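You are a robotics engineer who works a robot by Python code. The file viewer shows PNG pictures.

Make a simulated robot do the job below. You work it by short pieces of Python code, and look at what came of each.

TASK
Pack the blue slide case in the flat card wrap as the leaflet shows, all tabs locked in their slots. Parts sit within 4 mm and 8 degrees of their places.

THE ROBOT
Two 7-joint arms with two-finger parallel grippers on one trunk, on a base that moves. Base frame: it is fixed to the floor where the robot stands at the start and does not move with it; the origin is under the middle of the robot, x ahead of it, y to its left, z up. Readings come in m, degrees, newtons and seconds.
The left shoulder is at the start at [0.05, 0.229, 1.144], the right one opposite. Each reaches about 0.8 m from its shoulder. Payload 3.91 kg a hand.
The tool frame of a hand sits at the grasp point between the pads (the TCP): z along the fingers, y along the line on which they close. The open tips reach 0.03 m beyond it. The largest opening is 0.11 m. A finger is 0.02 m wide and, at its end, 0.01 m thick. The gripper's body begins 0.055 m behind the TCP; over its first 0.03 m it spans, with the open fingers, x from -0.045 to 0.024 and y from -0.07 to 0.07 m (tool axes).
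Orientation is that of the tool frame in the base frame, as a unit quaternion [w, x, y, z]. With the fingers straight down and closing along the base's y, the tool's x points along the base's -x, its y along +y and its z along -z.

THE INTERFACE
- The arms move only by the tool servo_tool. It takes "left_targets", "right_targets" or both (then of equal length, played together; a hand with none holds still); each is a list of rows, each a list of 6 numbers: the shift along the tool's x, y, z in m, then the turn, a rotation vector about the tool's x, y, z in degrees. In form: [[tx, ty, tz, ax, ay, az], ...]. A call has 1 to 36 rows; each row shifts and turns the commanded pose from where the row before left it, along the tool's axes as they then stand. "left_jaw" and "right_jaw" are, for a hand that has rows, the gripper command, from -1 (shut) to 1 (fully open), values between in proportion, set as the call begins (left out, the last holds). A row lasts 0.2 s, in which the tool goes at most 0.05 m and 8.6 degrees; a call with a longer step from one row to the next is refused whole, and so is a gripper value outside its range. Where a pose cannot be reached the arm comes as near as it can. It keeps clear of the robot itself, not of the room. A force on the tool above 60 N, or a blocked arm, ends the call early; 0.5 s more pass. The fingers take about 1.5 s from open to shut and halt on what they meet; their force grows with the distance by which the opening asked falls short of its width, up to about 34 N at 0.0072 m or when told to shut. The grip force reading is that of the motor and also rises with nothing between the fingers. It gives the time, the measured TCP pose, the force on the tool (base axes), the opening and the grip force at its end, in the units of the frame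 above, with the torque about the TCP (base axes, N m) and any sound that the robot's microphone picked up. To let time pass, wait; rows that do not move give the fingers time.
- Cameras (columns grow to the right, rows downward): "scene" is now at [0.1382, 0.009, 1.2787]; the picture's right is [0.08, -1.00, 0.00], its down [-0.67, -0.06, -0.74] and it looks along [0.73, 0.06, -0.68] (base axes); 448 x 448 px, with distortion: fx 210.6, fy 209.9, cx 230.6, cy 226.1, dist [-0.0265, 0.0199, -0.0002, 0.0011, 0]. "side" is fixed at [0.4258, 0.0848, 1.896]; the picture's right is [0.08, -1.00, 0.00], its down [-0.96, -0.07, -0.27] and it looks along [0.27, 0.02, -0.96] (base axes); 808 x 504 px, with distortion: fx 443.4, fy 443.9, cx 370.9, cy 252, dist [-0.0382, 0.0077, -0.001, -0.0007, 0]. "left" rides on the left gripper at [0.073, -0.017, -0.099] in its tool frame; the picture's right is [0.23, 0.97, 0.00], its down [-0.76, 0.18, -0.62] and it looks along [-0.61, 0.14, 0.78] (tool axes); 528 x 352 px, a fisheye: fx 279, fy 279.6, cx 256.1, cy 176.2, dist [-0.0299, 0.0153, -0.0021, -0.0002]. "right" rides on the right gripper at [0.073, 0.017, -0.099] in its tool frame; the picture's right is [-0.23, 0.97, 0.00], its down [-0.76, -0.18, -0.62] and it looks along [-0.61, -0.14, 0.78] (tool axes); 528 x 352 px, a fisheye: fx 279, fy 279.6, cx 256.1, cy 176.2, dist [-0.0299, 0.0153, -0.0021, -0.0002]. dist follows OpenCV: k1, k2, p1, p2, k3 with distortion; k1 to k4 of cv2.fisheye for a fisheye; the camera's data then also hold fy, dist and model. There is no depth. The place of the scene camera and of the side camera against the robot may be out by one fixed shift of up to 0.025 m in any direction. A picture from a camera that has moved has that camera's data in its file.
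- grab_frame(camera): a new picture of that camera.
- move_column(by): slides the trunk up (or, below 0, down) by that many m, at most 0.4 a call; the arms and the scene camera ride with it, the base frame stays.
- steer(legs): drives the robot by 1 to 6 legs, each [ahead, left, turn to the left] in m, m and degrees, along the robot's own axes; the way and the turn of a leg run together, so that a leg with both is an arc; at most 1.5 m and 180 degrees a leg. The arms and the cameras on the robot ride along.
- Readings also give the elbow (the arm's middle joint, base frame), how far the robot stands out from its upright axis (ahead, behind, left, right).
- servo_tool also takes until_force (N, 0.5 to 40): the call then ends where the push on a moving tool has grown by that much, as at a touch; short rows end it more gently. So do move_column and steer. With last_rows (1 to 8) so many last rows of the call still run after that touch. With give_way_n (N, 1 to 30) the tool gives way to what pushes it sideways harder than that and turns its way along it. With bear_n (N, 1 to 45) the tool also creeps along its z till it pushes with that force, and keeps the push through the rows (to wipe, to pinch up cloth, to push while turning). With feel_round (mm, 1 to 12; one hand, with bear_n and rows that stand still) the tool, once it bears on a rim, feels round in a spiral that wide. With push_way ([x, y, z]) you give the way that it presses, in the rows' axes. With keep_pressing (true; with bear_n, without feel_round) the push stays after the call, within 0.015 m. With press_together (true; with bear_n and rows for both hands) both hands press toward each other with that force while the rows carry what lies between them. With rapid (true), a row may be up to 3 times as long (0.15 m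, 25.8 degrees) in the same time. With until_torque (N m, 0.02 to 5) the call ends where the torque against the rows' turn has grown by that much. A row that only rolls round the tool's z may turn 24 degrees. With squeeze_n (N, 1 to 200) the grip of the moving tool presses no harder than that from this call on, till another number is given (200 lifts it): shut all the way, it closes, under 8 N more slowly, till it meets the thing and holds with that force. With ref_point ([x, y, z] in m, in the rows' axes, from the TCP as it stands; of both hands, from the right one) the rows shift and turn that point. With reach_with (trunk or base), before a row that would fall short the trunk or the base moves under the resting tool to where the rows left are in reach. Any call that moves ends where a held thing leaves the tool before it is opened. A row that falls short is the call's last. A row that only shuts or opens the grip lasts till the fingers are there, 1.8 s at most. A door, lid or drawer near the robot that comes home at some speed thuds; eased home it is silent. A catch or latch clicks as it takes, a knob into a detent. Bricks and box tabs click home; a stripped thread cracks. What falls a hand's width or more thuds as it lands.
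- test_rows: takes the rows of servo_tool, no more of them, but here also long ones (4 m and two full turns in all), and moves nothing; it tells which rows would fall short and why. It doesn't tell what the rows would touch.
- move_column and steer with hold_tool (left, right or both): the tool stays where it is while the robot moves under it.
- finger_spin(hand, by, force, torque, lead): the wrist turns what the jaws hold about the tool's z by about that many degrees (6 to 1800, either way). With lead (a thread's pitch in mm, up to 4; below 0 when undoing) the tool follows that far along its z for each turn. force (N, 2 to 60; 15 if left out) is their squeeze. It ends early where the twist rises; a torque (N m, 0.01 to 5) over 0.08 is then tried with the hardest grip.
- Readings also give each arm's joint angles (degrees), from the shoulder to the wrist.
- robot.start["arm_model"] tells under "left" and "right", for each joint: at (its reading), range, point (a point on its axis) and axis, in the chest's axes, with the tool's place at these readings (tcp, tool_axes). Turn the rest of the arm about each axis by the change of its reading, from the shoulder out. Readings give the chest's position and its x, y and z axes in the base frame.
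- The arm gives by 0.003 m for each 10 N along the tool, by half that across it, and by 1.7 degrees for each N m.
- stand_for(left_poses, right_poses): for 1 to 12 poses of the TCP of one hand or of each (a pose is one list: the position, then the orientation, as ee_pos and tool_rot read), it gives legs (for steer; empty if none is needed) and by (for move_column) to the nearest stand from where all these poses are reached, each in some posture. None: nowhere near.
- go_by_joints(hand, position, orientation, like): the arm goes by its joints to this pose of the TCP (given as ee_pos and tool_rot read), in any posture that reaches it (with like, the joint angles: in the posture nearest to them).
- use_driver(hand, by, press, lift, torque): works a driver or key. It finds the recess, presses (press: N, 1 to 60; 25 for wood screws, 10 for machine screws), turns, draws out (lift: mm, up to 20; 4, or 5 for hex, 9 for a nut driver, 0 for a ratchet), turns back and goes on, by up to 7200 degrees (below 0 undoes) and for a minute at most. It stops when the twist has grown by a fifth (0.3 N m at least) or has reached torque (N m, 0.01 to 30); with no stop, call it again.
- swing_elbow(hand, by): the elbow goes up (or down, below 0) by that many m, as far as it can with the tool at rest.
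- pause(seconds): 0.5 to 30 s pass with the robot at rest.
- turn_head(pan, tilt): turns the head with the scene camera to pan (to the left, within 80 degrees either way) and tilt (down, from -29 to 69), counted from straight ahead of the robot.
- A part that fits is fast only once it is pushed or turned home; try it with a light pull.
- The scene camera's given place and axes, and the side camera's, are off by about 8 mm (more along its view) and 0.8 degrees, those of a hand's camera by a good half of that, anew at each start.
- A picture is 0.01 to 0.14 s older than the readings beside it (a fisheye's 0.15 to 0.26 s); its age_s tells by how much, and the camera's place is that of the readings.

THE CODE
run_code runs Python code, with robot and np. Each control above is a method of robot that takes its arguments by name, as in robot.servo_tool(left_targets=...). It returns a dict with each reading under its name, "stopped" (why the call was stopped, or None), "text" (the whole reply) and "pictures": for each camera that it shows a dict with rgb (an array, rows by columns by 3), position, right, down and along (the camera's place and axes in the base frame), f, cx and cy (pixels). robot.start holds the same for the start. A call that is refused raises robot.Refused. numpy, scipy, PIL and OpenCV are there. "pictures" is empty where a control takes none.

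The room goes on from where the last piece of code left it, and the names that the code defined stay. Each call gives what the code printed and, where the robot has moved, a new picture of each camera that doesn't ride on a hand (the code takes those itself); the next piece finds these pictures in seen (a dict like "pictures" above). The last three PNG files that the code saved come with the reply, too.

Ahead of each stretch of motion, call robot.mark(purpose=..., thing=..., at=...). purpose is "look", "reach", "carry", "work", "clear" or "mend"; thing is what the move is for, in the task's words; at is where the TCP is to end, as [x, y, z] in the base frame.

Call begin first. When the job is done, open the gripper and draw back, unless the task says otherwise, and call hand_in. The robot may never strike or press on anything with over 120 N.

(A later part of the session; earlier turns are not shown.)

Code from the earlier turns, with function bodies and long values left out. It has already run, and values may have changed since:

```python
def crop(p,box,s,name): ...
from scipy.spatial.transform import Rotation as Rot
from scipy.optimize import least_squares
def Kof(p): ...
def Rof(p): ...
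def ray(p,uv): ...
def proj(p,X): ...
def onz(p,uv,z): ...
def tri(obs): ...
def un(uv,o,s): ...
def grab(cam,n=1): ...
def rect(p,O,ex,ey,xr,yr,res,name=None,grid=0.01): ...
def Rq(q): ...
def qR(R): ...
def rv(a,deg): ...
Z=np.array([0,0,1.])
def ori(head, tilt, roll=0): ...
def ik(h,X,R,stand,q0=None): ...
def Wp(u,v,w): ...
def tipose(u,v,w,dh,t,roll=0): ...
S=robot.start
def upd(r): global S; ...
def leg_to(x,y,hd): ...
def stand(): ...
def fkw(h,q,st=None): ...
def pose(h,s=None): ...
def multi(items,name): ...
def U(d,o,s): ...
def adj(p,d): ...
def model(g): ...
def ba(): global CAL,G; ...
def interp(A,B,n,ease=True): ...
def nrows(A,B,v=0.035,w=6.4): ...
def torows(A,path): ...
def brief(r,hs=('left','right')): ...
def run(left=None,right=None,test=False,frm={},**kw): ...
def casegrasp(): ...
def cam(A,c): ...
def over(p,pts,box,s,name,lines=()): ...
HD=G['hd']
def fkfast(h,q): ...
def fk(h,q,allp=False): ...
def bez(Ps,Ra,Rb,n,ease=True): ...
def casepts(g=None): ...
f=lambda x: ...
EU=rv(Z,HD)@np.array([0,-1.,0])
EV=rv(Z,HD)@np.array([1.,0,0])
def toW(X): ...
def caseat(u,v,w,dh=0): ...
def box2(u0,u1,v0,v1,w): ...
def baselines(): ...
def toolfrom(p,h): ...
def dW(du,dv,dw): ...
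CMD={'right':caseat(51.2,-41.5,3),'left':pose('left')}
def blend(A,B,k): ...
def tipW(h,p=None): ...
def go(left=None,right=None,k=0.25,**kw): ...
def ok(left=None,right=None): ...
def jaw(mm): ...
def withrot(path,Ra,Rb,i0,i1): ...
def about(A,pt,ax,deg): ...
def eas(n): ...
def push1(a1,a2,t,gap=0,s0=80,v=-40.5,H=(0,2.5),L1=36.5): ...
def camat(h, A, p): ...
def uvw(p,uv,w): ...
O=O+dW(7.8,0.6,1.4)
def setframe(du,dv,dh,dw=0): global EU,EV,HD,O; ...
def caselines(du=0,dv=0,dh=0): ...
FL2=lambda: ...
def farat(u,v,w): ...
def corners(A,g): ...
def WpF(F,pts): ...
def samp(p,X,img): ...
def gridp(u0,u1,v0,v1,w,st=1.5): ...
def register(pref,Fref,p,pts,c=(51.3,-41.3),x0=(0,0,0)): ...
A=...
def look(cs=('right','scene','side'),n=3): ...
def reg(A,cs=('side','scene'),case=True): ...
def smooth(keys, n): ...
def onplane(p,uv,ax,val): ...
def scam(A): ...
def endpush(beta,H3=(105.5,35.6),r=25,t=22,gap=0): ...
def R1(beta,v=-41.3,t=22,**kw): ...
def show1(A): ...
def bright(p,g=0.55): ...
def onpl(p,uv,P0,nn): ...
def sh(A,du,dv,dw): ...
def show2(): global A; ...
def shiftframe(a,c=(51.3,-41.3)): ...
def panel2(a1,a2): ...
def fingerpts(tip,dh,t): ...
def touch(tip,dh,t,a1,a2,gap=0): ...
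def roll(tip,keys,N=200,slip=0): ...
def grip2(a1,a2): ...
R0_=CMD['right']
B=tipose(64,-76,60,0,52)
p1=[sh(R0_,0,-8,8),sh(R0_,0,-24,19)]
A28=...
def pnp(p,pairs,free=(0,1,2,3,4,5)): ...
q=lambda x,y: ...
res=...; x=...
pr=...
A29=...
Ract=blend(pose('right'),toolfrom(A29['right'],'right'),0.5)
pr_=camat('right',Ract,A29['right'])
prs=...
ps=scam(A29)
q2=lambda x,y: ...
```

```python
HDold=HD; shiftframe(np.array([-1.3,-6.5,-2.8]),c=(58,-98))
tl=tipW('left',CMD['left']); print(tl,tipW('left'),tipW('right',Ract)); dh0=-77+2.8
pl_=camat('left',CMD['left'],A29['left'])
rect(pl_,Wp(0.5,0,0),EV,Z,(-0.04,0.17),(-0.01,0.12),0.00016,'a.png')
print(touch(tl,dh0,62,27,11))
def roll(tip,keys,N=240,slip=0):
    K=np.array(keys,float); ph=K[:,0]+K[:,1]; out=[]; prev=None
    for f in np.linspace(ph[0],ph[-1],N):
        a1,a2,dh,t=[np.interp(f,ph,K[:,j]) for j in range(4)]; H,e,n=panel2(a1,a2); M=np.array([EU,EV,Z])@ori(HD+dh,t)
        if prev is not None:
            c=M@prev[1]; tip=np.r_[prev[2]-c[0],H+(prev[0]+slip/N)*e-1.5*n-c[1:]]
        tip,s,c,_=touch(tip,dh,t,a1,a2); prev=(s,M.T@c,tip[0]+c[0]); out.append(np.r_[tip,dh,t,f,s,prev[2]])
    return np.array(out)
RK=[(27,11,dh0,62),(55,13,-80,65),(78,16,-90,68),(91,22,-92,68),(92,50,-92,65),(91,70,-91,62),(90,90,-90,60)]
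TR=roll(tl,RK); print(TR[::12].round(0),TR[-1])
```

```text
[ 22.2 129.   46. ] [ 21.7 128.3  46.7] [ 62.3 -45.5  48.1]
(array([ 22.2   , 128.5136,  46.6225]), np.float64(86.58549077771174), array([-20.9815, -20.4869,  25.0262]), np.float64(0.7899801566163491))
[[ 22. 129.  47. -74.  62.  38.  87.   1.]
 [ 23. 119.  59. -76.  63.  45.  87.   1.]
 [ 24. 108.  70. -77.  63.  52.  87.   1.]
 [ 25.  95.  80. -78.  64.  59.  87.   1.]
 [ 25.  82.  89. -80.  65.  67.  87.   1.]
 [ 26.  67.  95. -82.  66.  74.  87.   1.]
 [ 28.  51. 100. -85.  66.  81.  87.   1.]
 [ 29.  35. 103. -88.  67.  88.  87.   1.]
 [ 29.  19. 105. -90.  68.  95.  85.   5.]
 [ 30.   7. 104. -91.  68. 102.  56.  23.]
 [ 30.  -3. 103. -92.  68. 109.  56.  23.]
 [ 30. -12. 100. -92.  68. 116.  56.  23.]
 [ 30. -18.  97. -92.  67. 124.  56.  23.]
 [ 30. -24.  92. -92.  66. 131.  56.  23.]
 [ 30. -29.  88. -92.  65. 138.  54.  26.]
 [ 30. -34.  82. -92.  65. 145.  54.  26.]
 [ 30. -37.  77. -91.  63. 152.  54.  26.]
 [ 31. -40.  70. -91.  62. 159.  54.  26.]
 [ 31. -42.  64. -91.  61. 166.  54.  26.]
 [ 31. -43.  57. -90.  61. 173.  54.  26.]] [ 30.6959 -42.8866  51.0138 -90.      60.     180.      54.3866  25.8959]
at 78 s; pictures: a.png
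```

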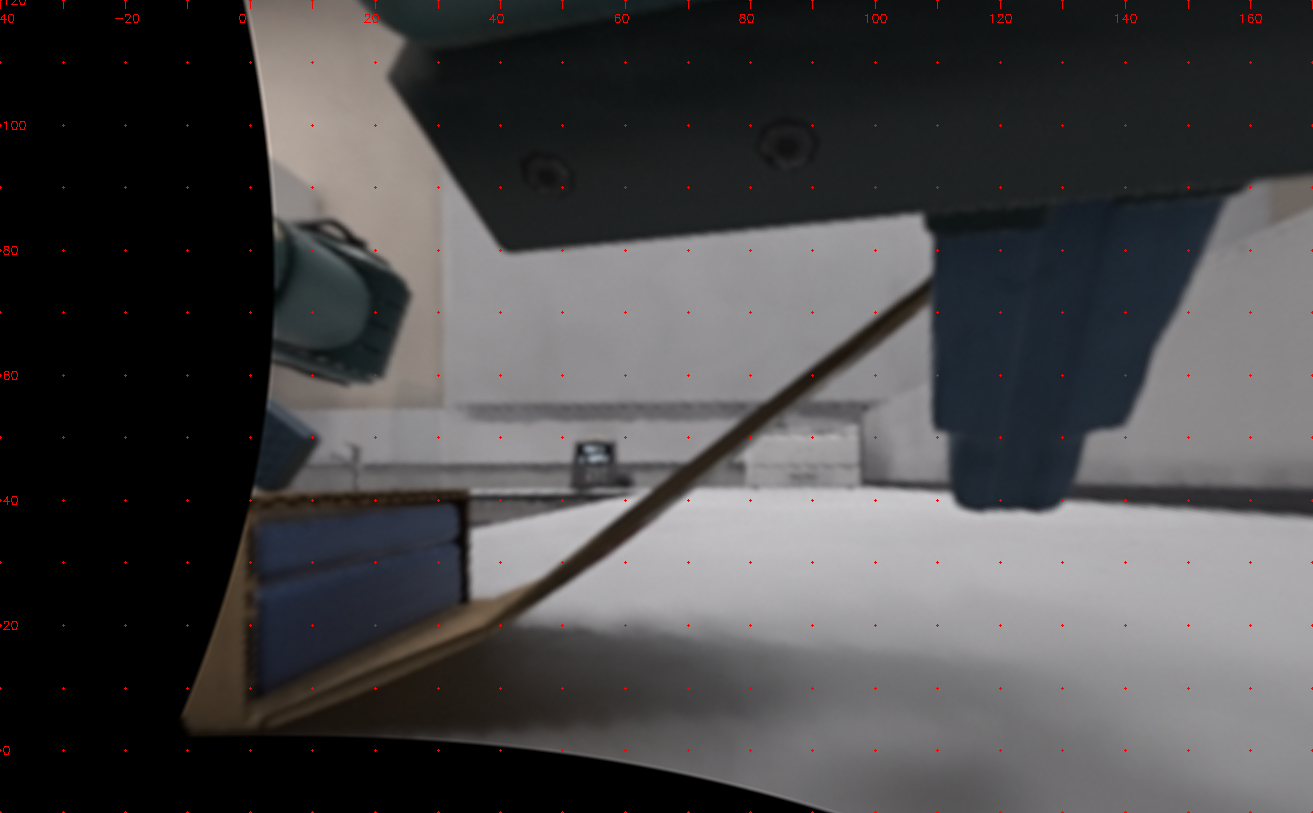

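```python
for a,b in [((718,500),(500,886)),((800,503),(608,870))]:
    X,e=tri([(ps,q2(*a)),(cam(A29,'side'),un(b,(280,220),7))]); w=toW(X); print(w,e,Ract[1].T@(X-Ract[0])*1000,np.hypot(w[1]-2,w[2]-41))
cpt=CMD['right'][0]+CMD['right'][1]@np.array([0.0096,0,0.03])
for d in [0,5,8,10]:
    B=about(CMD['right'],cpt,-CMD['right'][1][:,1],d); w=toW(B[0]+B[1]@np.array([-0.045,0,-0.055]))+[0,1,3]; print(d,w,np.hypot(w[1]-2,w[2]-41),ik('right',*B,stand(),S['right_joint angles'])[0].round(0)); ok(right=[B])
```

```text
[ 50.7013 -91.6884 137.0982] [np.float64(0.5), np.float64(0.5)] [-43.0768  14.3222 -60.165 ] 134.21015986122345
[ 75.4425 -88.2205 135.0391] [np.float64(5.4), np.float64(5.4)] [-42.8458 -10.5739 -57.2451] 130.31921069824688
0 [ 64.7186 -84.9335 135.1917] 128.17768392906592 [ 83.  44. -99. 138.  25. -95. 101.]
every row is in reach
5 [ 65.1184 -93.1077 131.9208] 131.57533095692466 [  86.   42. -106.  140.   18.  -96.  106.]
every row is in reach
8 [ 65.351  -97.8644 129.6201] 133.51564313191986 [  90.   40. -113.  140.   15.  -97.  112.]
every row is in reach
10 [  65.5027 -100.966   127.9491] 134.76699080914574 [  74.   43. -100.  140.    6. -100.  100.]
every row is in reach
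at 78 s; pictures: scene, side
```

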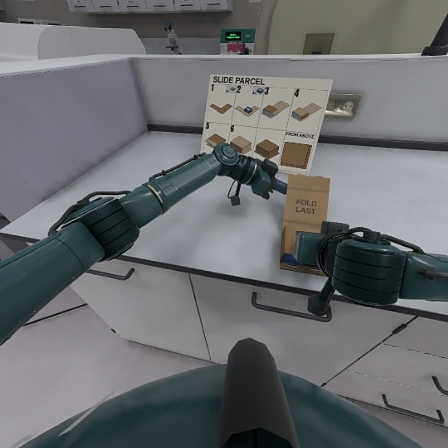

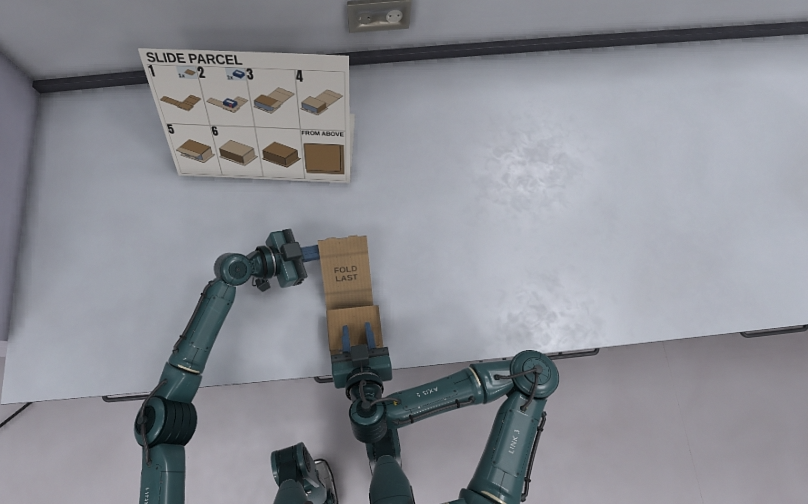

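```python
def trpose(TR,f):
    row=[np.interp(f,TR[:,5],TR[:,j]) for j in range(5)]; return tipose(*row)
n=16
pl=[trpose(TR,38+84*s) for s in eas(n)]
pr=[sh(CMD['right'],0,0.6*min(1,(i+1)/5),-1.8*min(1,(i+1)/5)) for i in range(n)]
if ok(pl,pr):
    robot.mark(purpose='work',thing='second flap of the card wrap',at=trpose(TR,180)[0].tolist())
    r=go(pl,pr,k=0)
    A30=look(('left','right','scene','side'))
    rect(camat('left',CMD['left'],A30['left']),Wp(0,0,0),EV,Z,(-0.14,0.07),(-0.01,0.15),0.00016,'a.png')
    Ract=blend(pose('right'),toolfrom(A30['right'],'right'),0.5)
    over(camat('right',Ract,A30['right']),[],(60,0,460,260),3.3,'b.png',baselines())
    over(scam(A30),[],(220,150,380,300),7,'c.png',baselines())
```

```text
every row is in reach
t 82.0 stopped: None ["left joints allow a turn about the tool's z of: [120.0, -250.0]", "right joints allow a turn about the tool's z of: [150.0, -310.0]"]
  left [0.5425, 0.1838, 1.0082] F [0.9, 0.8, 1.0] T [-0.01, -0.01, 0.02] gap 0.0002 23.6 q [64.4, 17.9, -62.2, 80.4, 113.9, -58.6, -56.1]
  right [0.5007, 0.1162, 0.9641] F [0.4, 0.2, 7.7] T [0.1, -0.12, -0.02] gap 0.0361 0.0 q [67.2, 43.8, -83.3, 138.6, 19.2, -99.7, 90.1]
  err left [-0.2 -0.6 -0.2] [ 0.14  0.22 -0.07]
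  err right [0.4 1.9 3.7] [-0.1  -0.73  0.11]
  tip left [ 30.4 -17.1  97.1]
  tip right [ 60.9 -45.2  46.6]
at 82 s; pictures: scene, side, a.png, b.png, c.png
```

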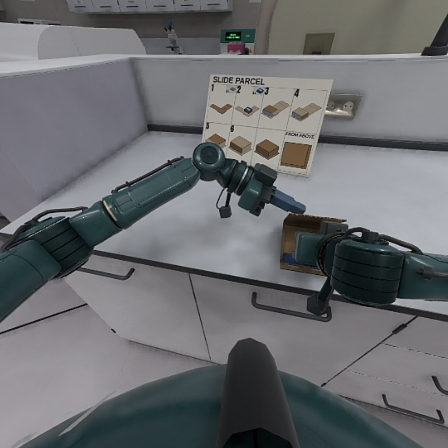

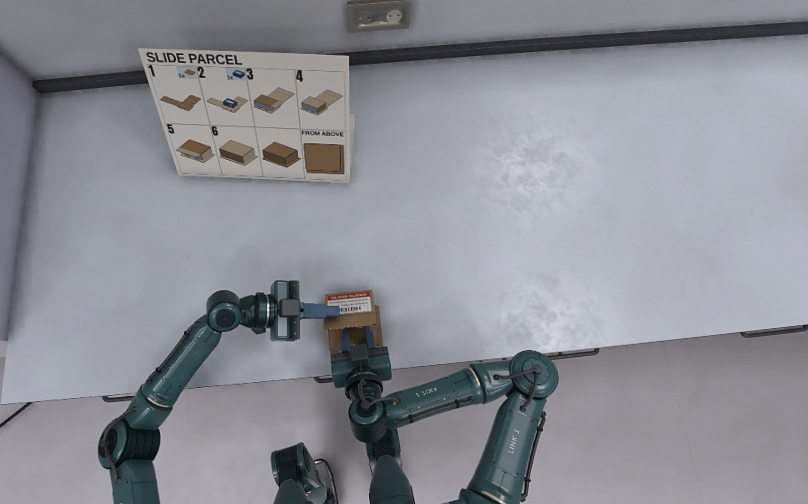

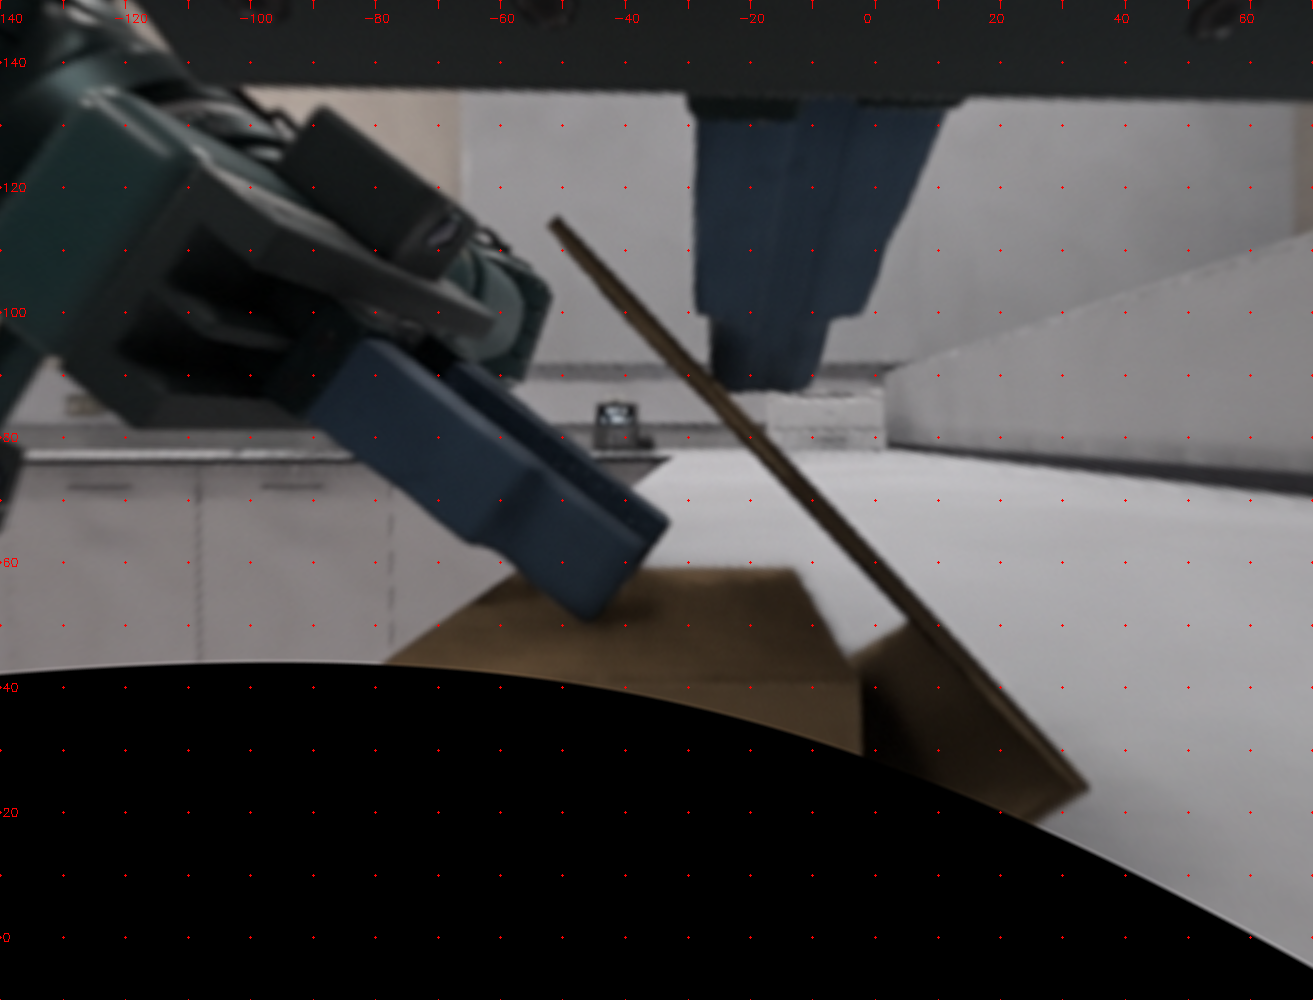

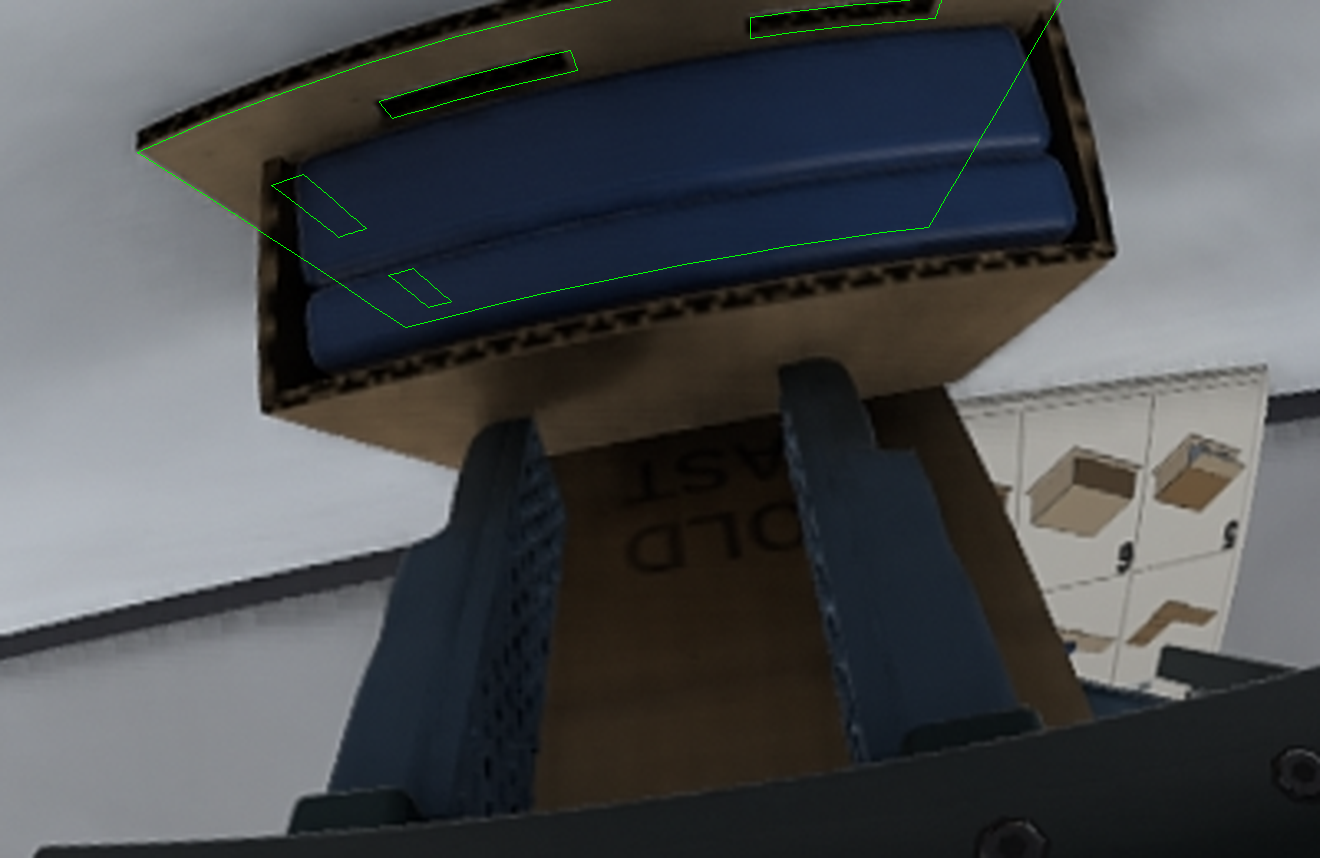

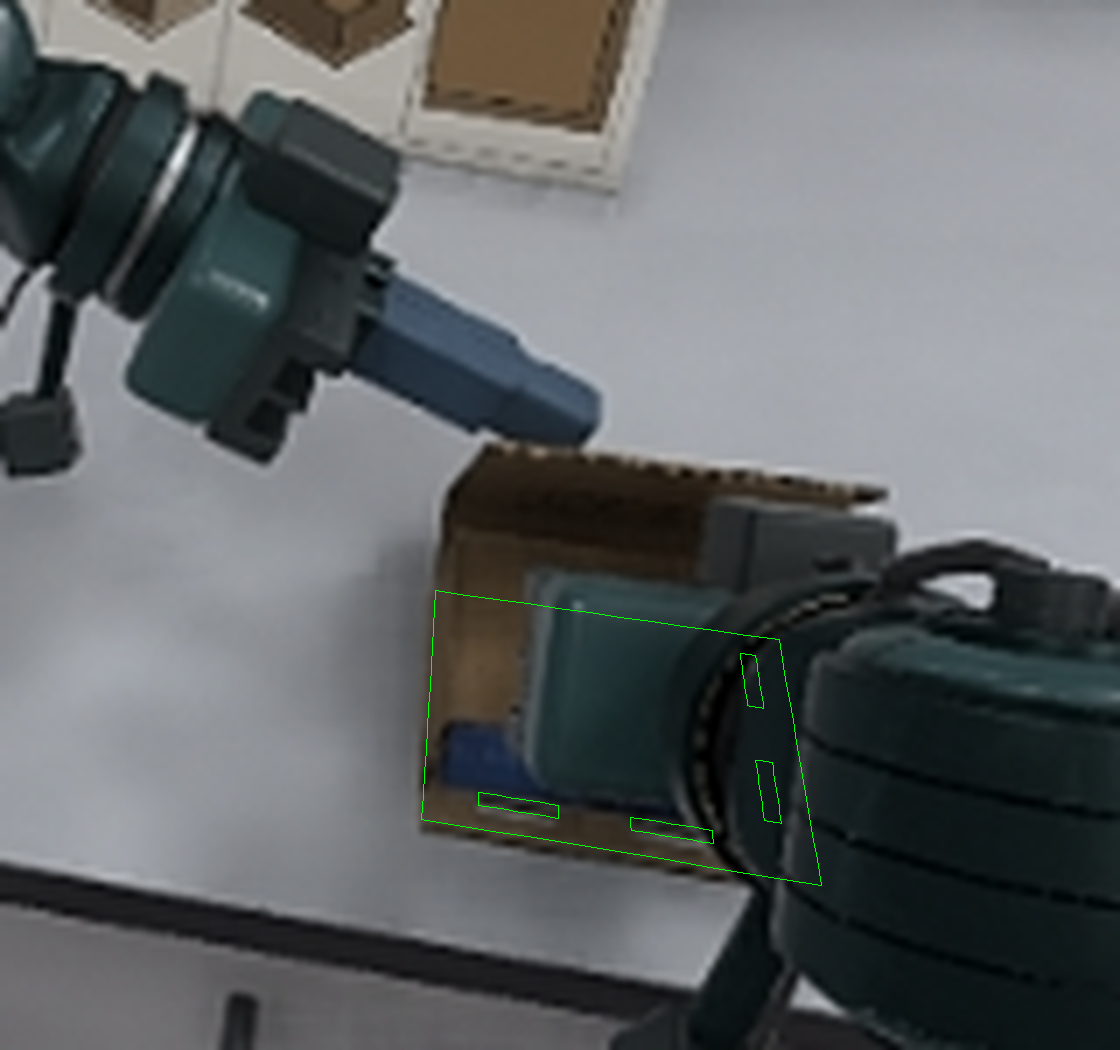

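```python
print(tipW('right',CMD['right']))
keysR=[CMD['right'],tipose(62,-50,53,2.5,52),tipose(58,-78,53,1.5,50),tipose(55,-92,40,0.5,49),tipose(52,-91.5,22,0,50),tipose(52,-89.6,14.5,0,50)]
pr=[sh(CMD['right'],0,-0.5,6)]+smooth([sh(CMD['right'],0,-0.5,6)]+keysR[1:],8)
print(np.array([np.r_[corners(p,36)[2],corners(p,36)[3]] for p in pr]))
if ok(right=pr):
    robot.mark(purpose='reach',thing='near rim of the card wrap, to hold it down',at=tipose(52,-89.6,10,0,50)[0].tolist())
    r=go(right=pr); brief(r,['left'])
def show3(v0=-0.14):
    global A
    A=look(('left','right','scene','side'),4)
    rect(camat('left',CMD['left'],A['left']),Wp(0,0,0),EV,Z,(v0,v0+0.21),(-0.01,0.13),0.00016,'a.png')
    over(bright(camat('right',CMD['right'],A['right']),0.7),[],(60,0,460,260),3.3,'b.png',baselines())
    over(cam(A,'side'),[],(290,270,420,385),8,'c.png',baselines())
show3()
```

```text
[ 62.8 -46.1  42.6]
[[ 81.1 -51.6  41.   80.5 -39.8  56.2]
 [ 80.2 -55.4  45.6  79.7 -43.5  60.8]
 [ 78.8 -63.7  49.2  78.4 -51.7  64.2]
 [ 77.1 -76.4  48.2  76.8 -64.2  63. ]
 [ 75.3 -89.5  42.4  75.  -77.1  57.1]
 [ 73.1 -98.   33.   73.  -85.4  47.5]
 [ 70.8 -99.1  22.1  70.8 -86.6  36.8]
 [ 69.9 -97.3  12.9  69.9 -84.9  27.6]
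 [ 70.  -95.8   7.1  70.  -83.4  21.9]]
every row is in reach
t 84.2 stopped: None ["right joints allow a turn about the tool's z of: [140.0, -330.0]"]
  right [0.4562, 0.1187, 0.9344] F [-0.4, 0.4, 0.4] T [0.03, -0.01, 0.0] gap 0.0361 0.1 q [63.7, 37.5, -88.5, 141.0, 15.5, -109.4, 97.4]
  err right [0.1 0.2 1.3] [-0.01  0.11 -0.04]
  tip right [ 51.9 -89.5  15.8]
t 84.2 stopped: None ["right joints allow a turn about the tool's z of: [140.0, -330.0]"]
  left [0.5413, 0.1848, 1.0082] F [1.2, 0.7, 0.0] T [-0.05, 0.03, 0.01] gap 0.0002 24.3 q [64.6, 17.9, -62.2, 80.4, 113.9, -58.7, -56.0]
at 84 s; pictures: scene, side, a.png, b.png, c.png
```

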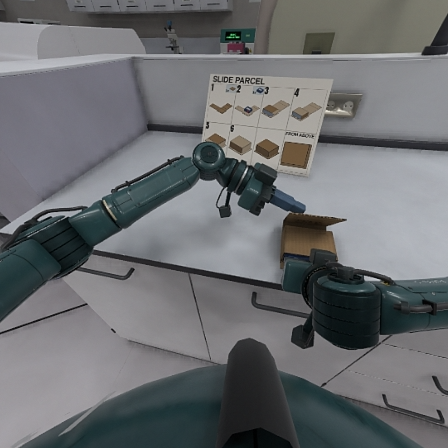

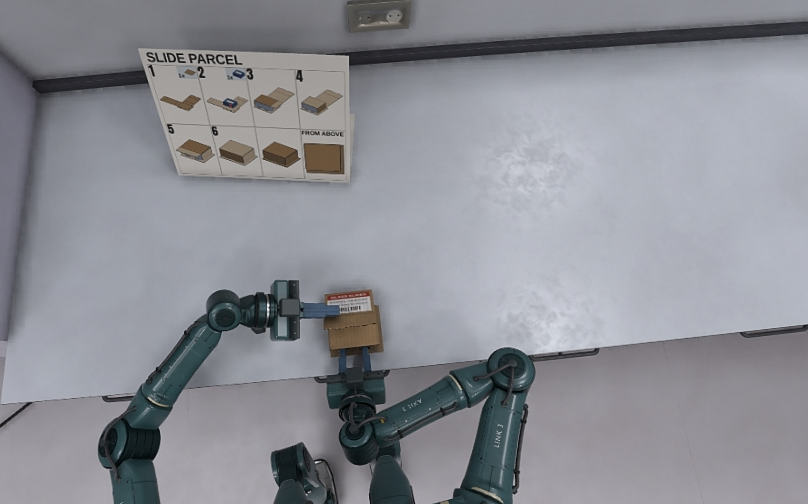

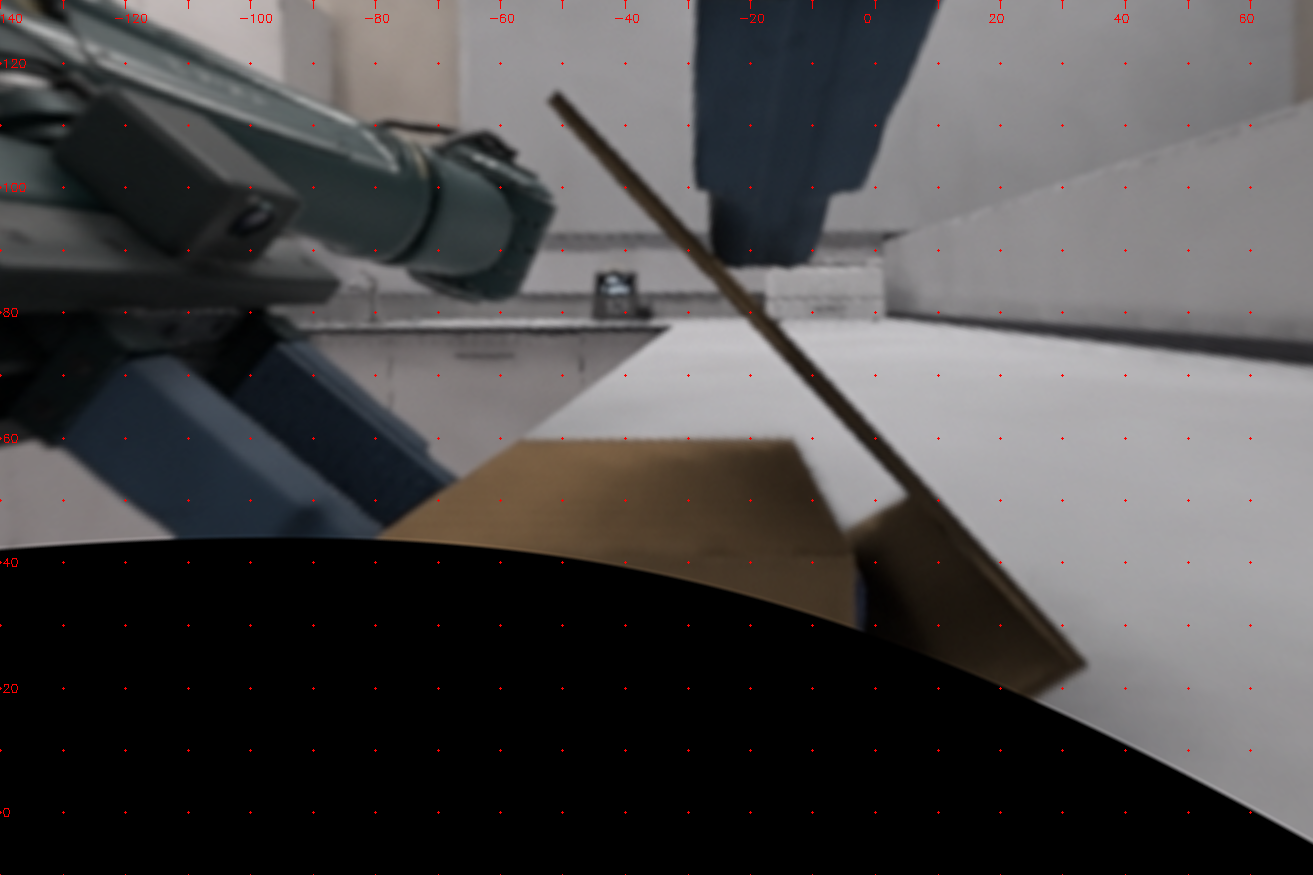

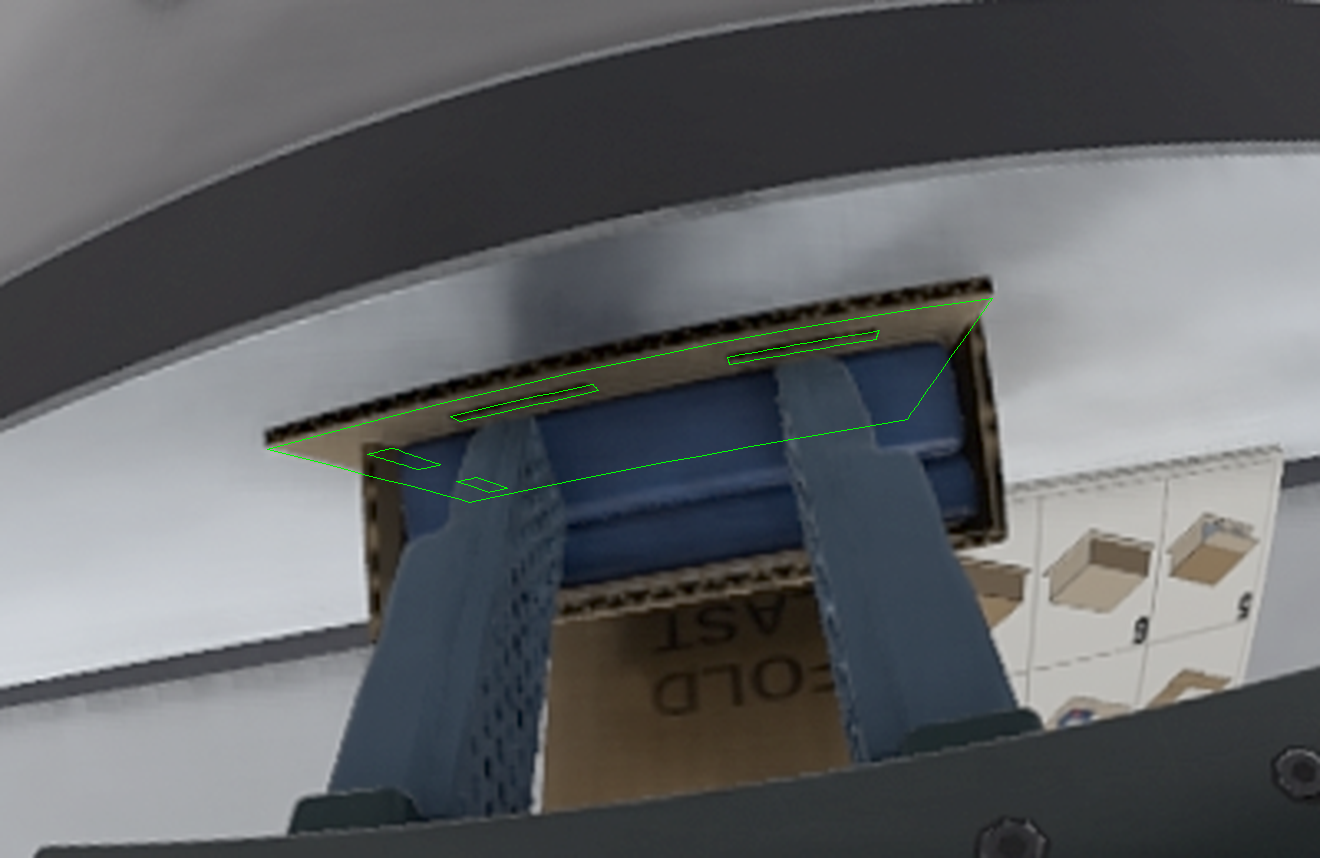

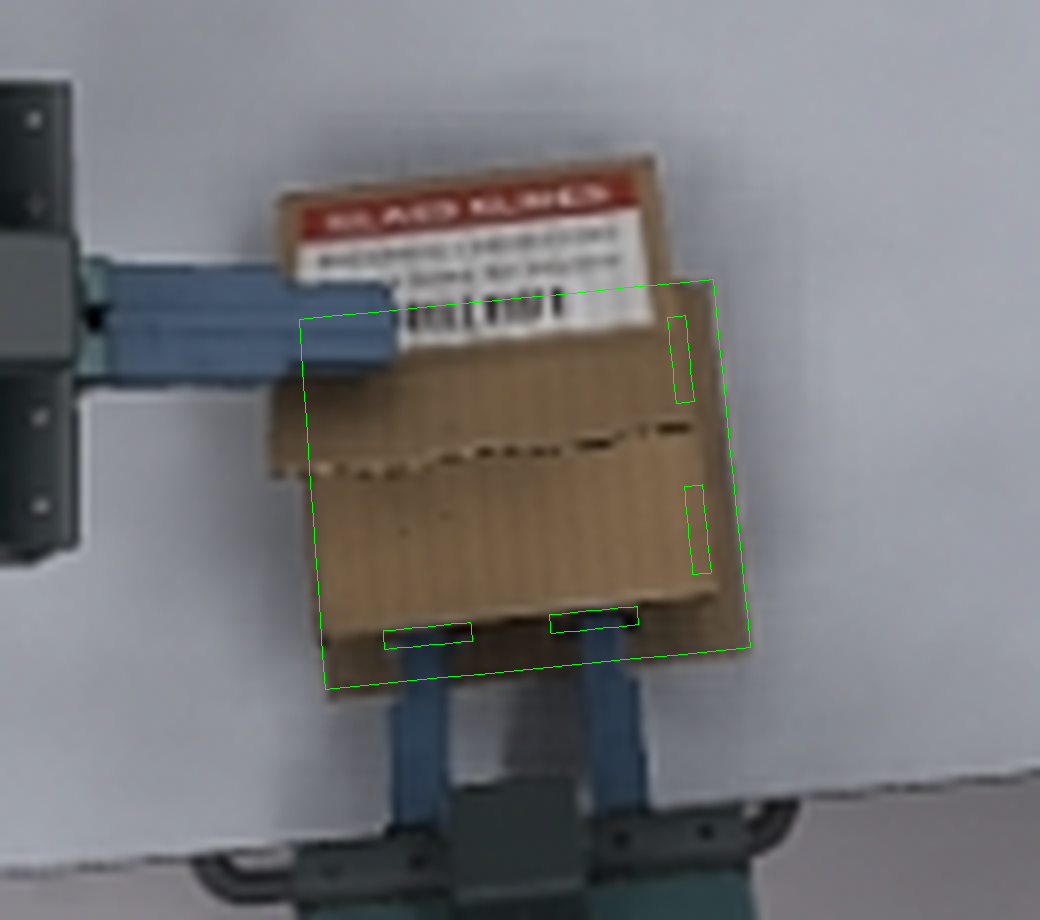

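```python
pr_=camat('right',CMD['right'],A['right'])
print(pnp(pr_,[((115.7,-98,3),q(264,446)),((-0.3,-98,3),q(994,295)),((106,-82.8,38),q(370,645)),((-1.5,-82.8,38),q(1007,541))],(0,1,2,5)))
print([uvw(cam(A,'side'),un(a,(290,270),8),3) for a in [(326,697),(753,655),(716,281)]],[uvw(cam(A,'side'),un(a,(290,270),8),38) for a in [(320,639),(718,592)]])
multi([(bright(A30['left']),(230,0,380,100),4.5),(bright(A['left']),(230,0,380,100),4.5)],'a.png')
over(bright(pr_,0.6),[],(130,70,380,205),5.5,'b.png',caselines())
```

```text
(array([-0.07, -0.15, -0.38,  0.  ,  0.  , -3.19]), array([-2. , -0.7, -2. ,  2. ,  1.8,  0.4,  2.2, -1.7]))
[array([  -0.2, -100.2,    3. ]), array([ 116.3, -100.2,    3. ]), array([116.6,   2.7,   3. ])] [array([  2.2, -87.1,  38. ]), array([107.5, -85. ,  38. ])]
at 84 s; pictures: a.png, b.png
```

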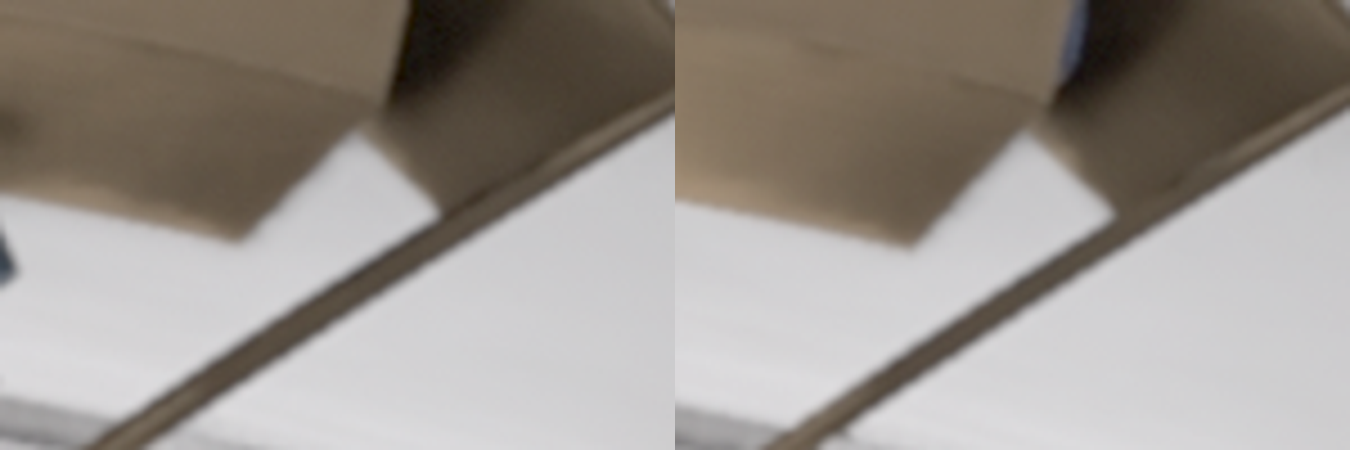

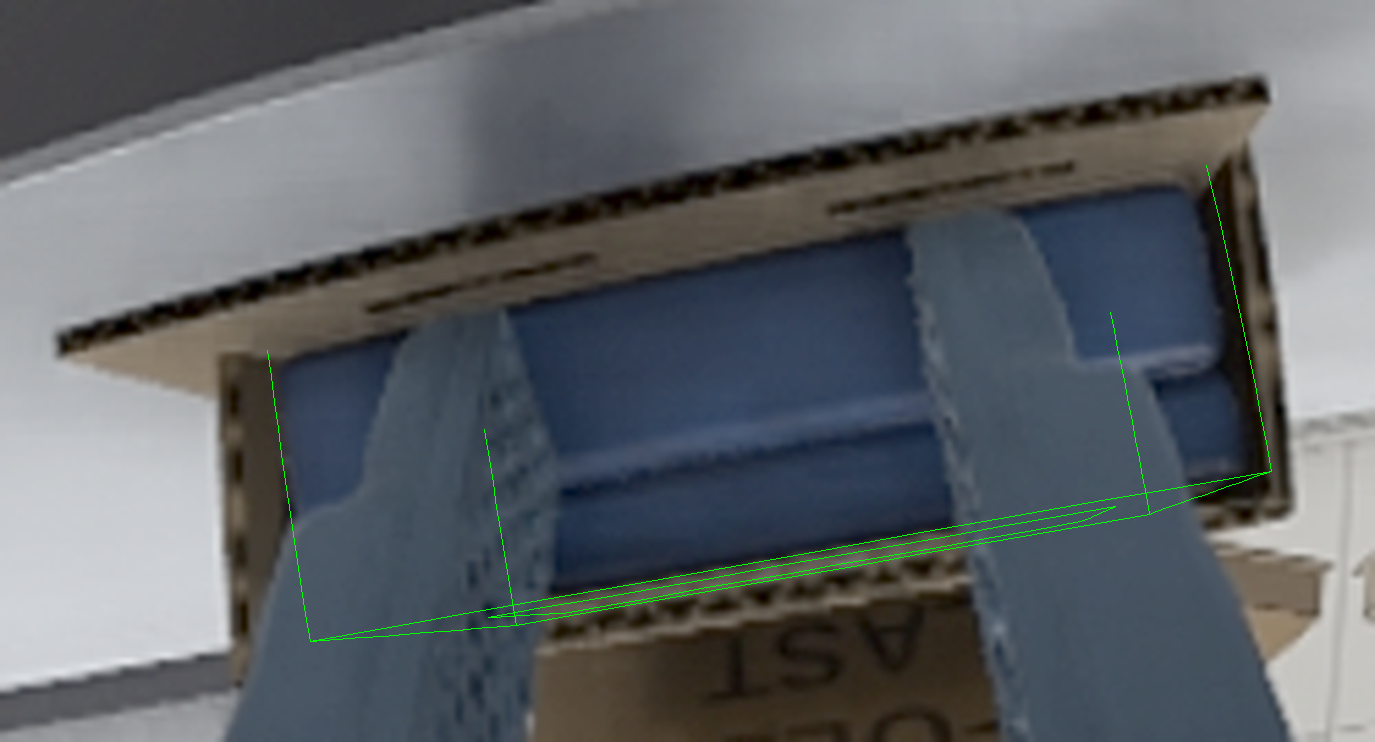

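```python
Rn_=tipose(52,-89.9,9.2,0,50)
robot.mark(purpose='work',thing='second flap of the card wrap',at=tipose(30,-72,50,-90,62)[0].tolist())
r=go(right=[tipose(52,-89.9,12,0,50),tipose(52,-89.9,10.2,0,50),Rn_,Rn_,Rn_],k=0)
H1v=np.array([1.5,2.3]); cpl=np.array([9.6,8.5,30])
def L2(a1,a2,dh,t,s=90,u=25):
    H,e,n=panel2(a1,a2); p=H+s*e-1.5*n; R=ori(HD+dh,t); c=cpl*[1,-1,1]
    return Wp(u,p[0],p[1])-R@c/1000,R
print(tipW('left',CMD['left']),tipW('left',L2(30,102.7,-92,67.3,u=26)))
keysL=[CMD['left'],L2(44,101.5,-92,66,u=26),L2(58,100,-91,64,u=26),L2(71.5,98.5,-90,62,u=26)]
pl=smooth(keysL,9); print(np.array([tipW('left',p) for p in pl]))
if 2.5<r['right_ft_force'][2]<14 and ok(left=pl):
    r=go(left=pl,k=0); brief(r,['right'])
show3(-0.16)
```

```text
t 85.2 stopped: None ["right joints allow a turn about the tool's z of: [140.0, -330.0]"]
  right [0.4553, 0.1183, 0.93] F [0.4, -1.1, 3.5] T [-0.01, -0.07, -0.03] gap 0.0361 0.0 q [63.1, 37.6, -89.2, 140.8, 14.2, -109.0, 97.6]
  err right [-0.5 -0.2  2.2] [ 0.01 -0.24 -0.06]
  tip right [ 52.1 -90.3  11.5]
[ 29.9 -16.7  97.4] [ 30.  -15.7  98.2]
[[ 30.  -20.4  96.2]
 [ 30.1 -26.   94.3]
 [ 30.2 -32.9  91.7]
 [ 30.2 -40.3  88. ]
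 [ 30.3 -47.4  83.3]
 [ 30.4 -53.8  78. ]
 [ 30.4 -59.1  72.8]
 [ 30.5 -63.2  68.4]
 [ 30.5 -65.8  65.5]]
every row is in reach
t 87.5 stopped: None ["left joints allow a turn about the tool's z of: [130.0, -250.0]"]
  left [0.4927, 0.1745, 0.9839] F [0.3, -0.7, 8.6] T [-0.16, -0.07, 0.03] gap 0.0002 24.3 q [63.1, 24.6, -68.0, 95.8, 105.7, -50.9, -44.6]
  err left [-1.   0.5  5. ] [-0.12 -0.51  0.19]
  tip left [ 29.9 -66.6  70.7]
t 87.5 stopped: None ["left joints allow a turn about the tool's z of: [130.0, -250.0]"]
  right [0.456, 0.1187, 0.9301] F [-1.8, -1.4, 4.8] T [0.05, -0.08, 0.06] gap 0.0361 0.0 q [63.0, 37.7, -89.3, 140.9, 14.1, -108.9, 97.6]
at 87 s; pictures: scene, side, a.png, b.png, c.png
```

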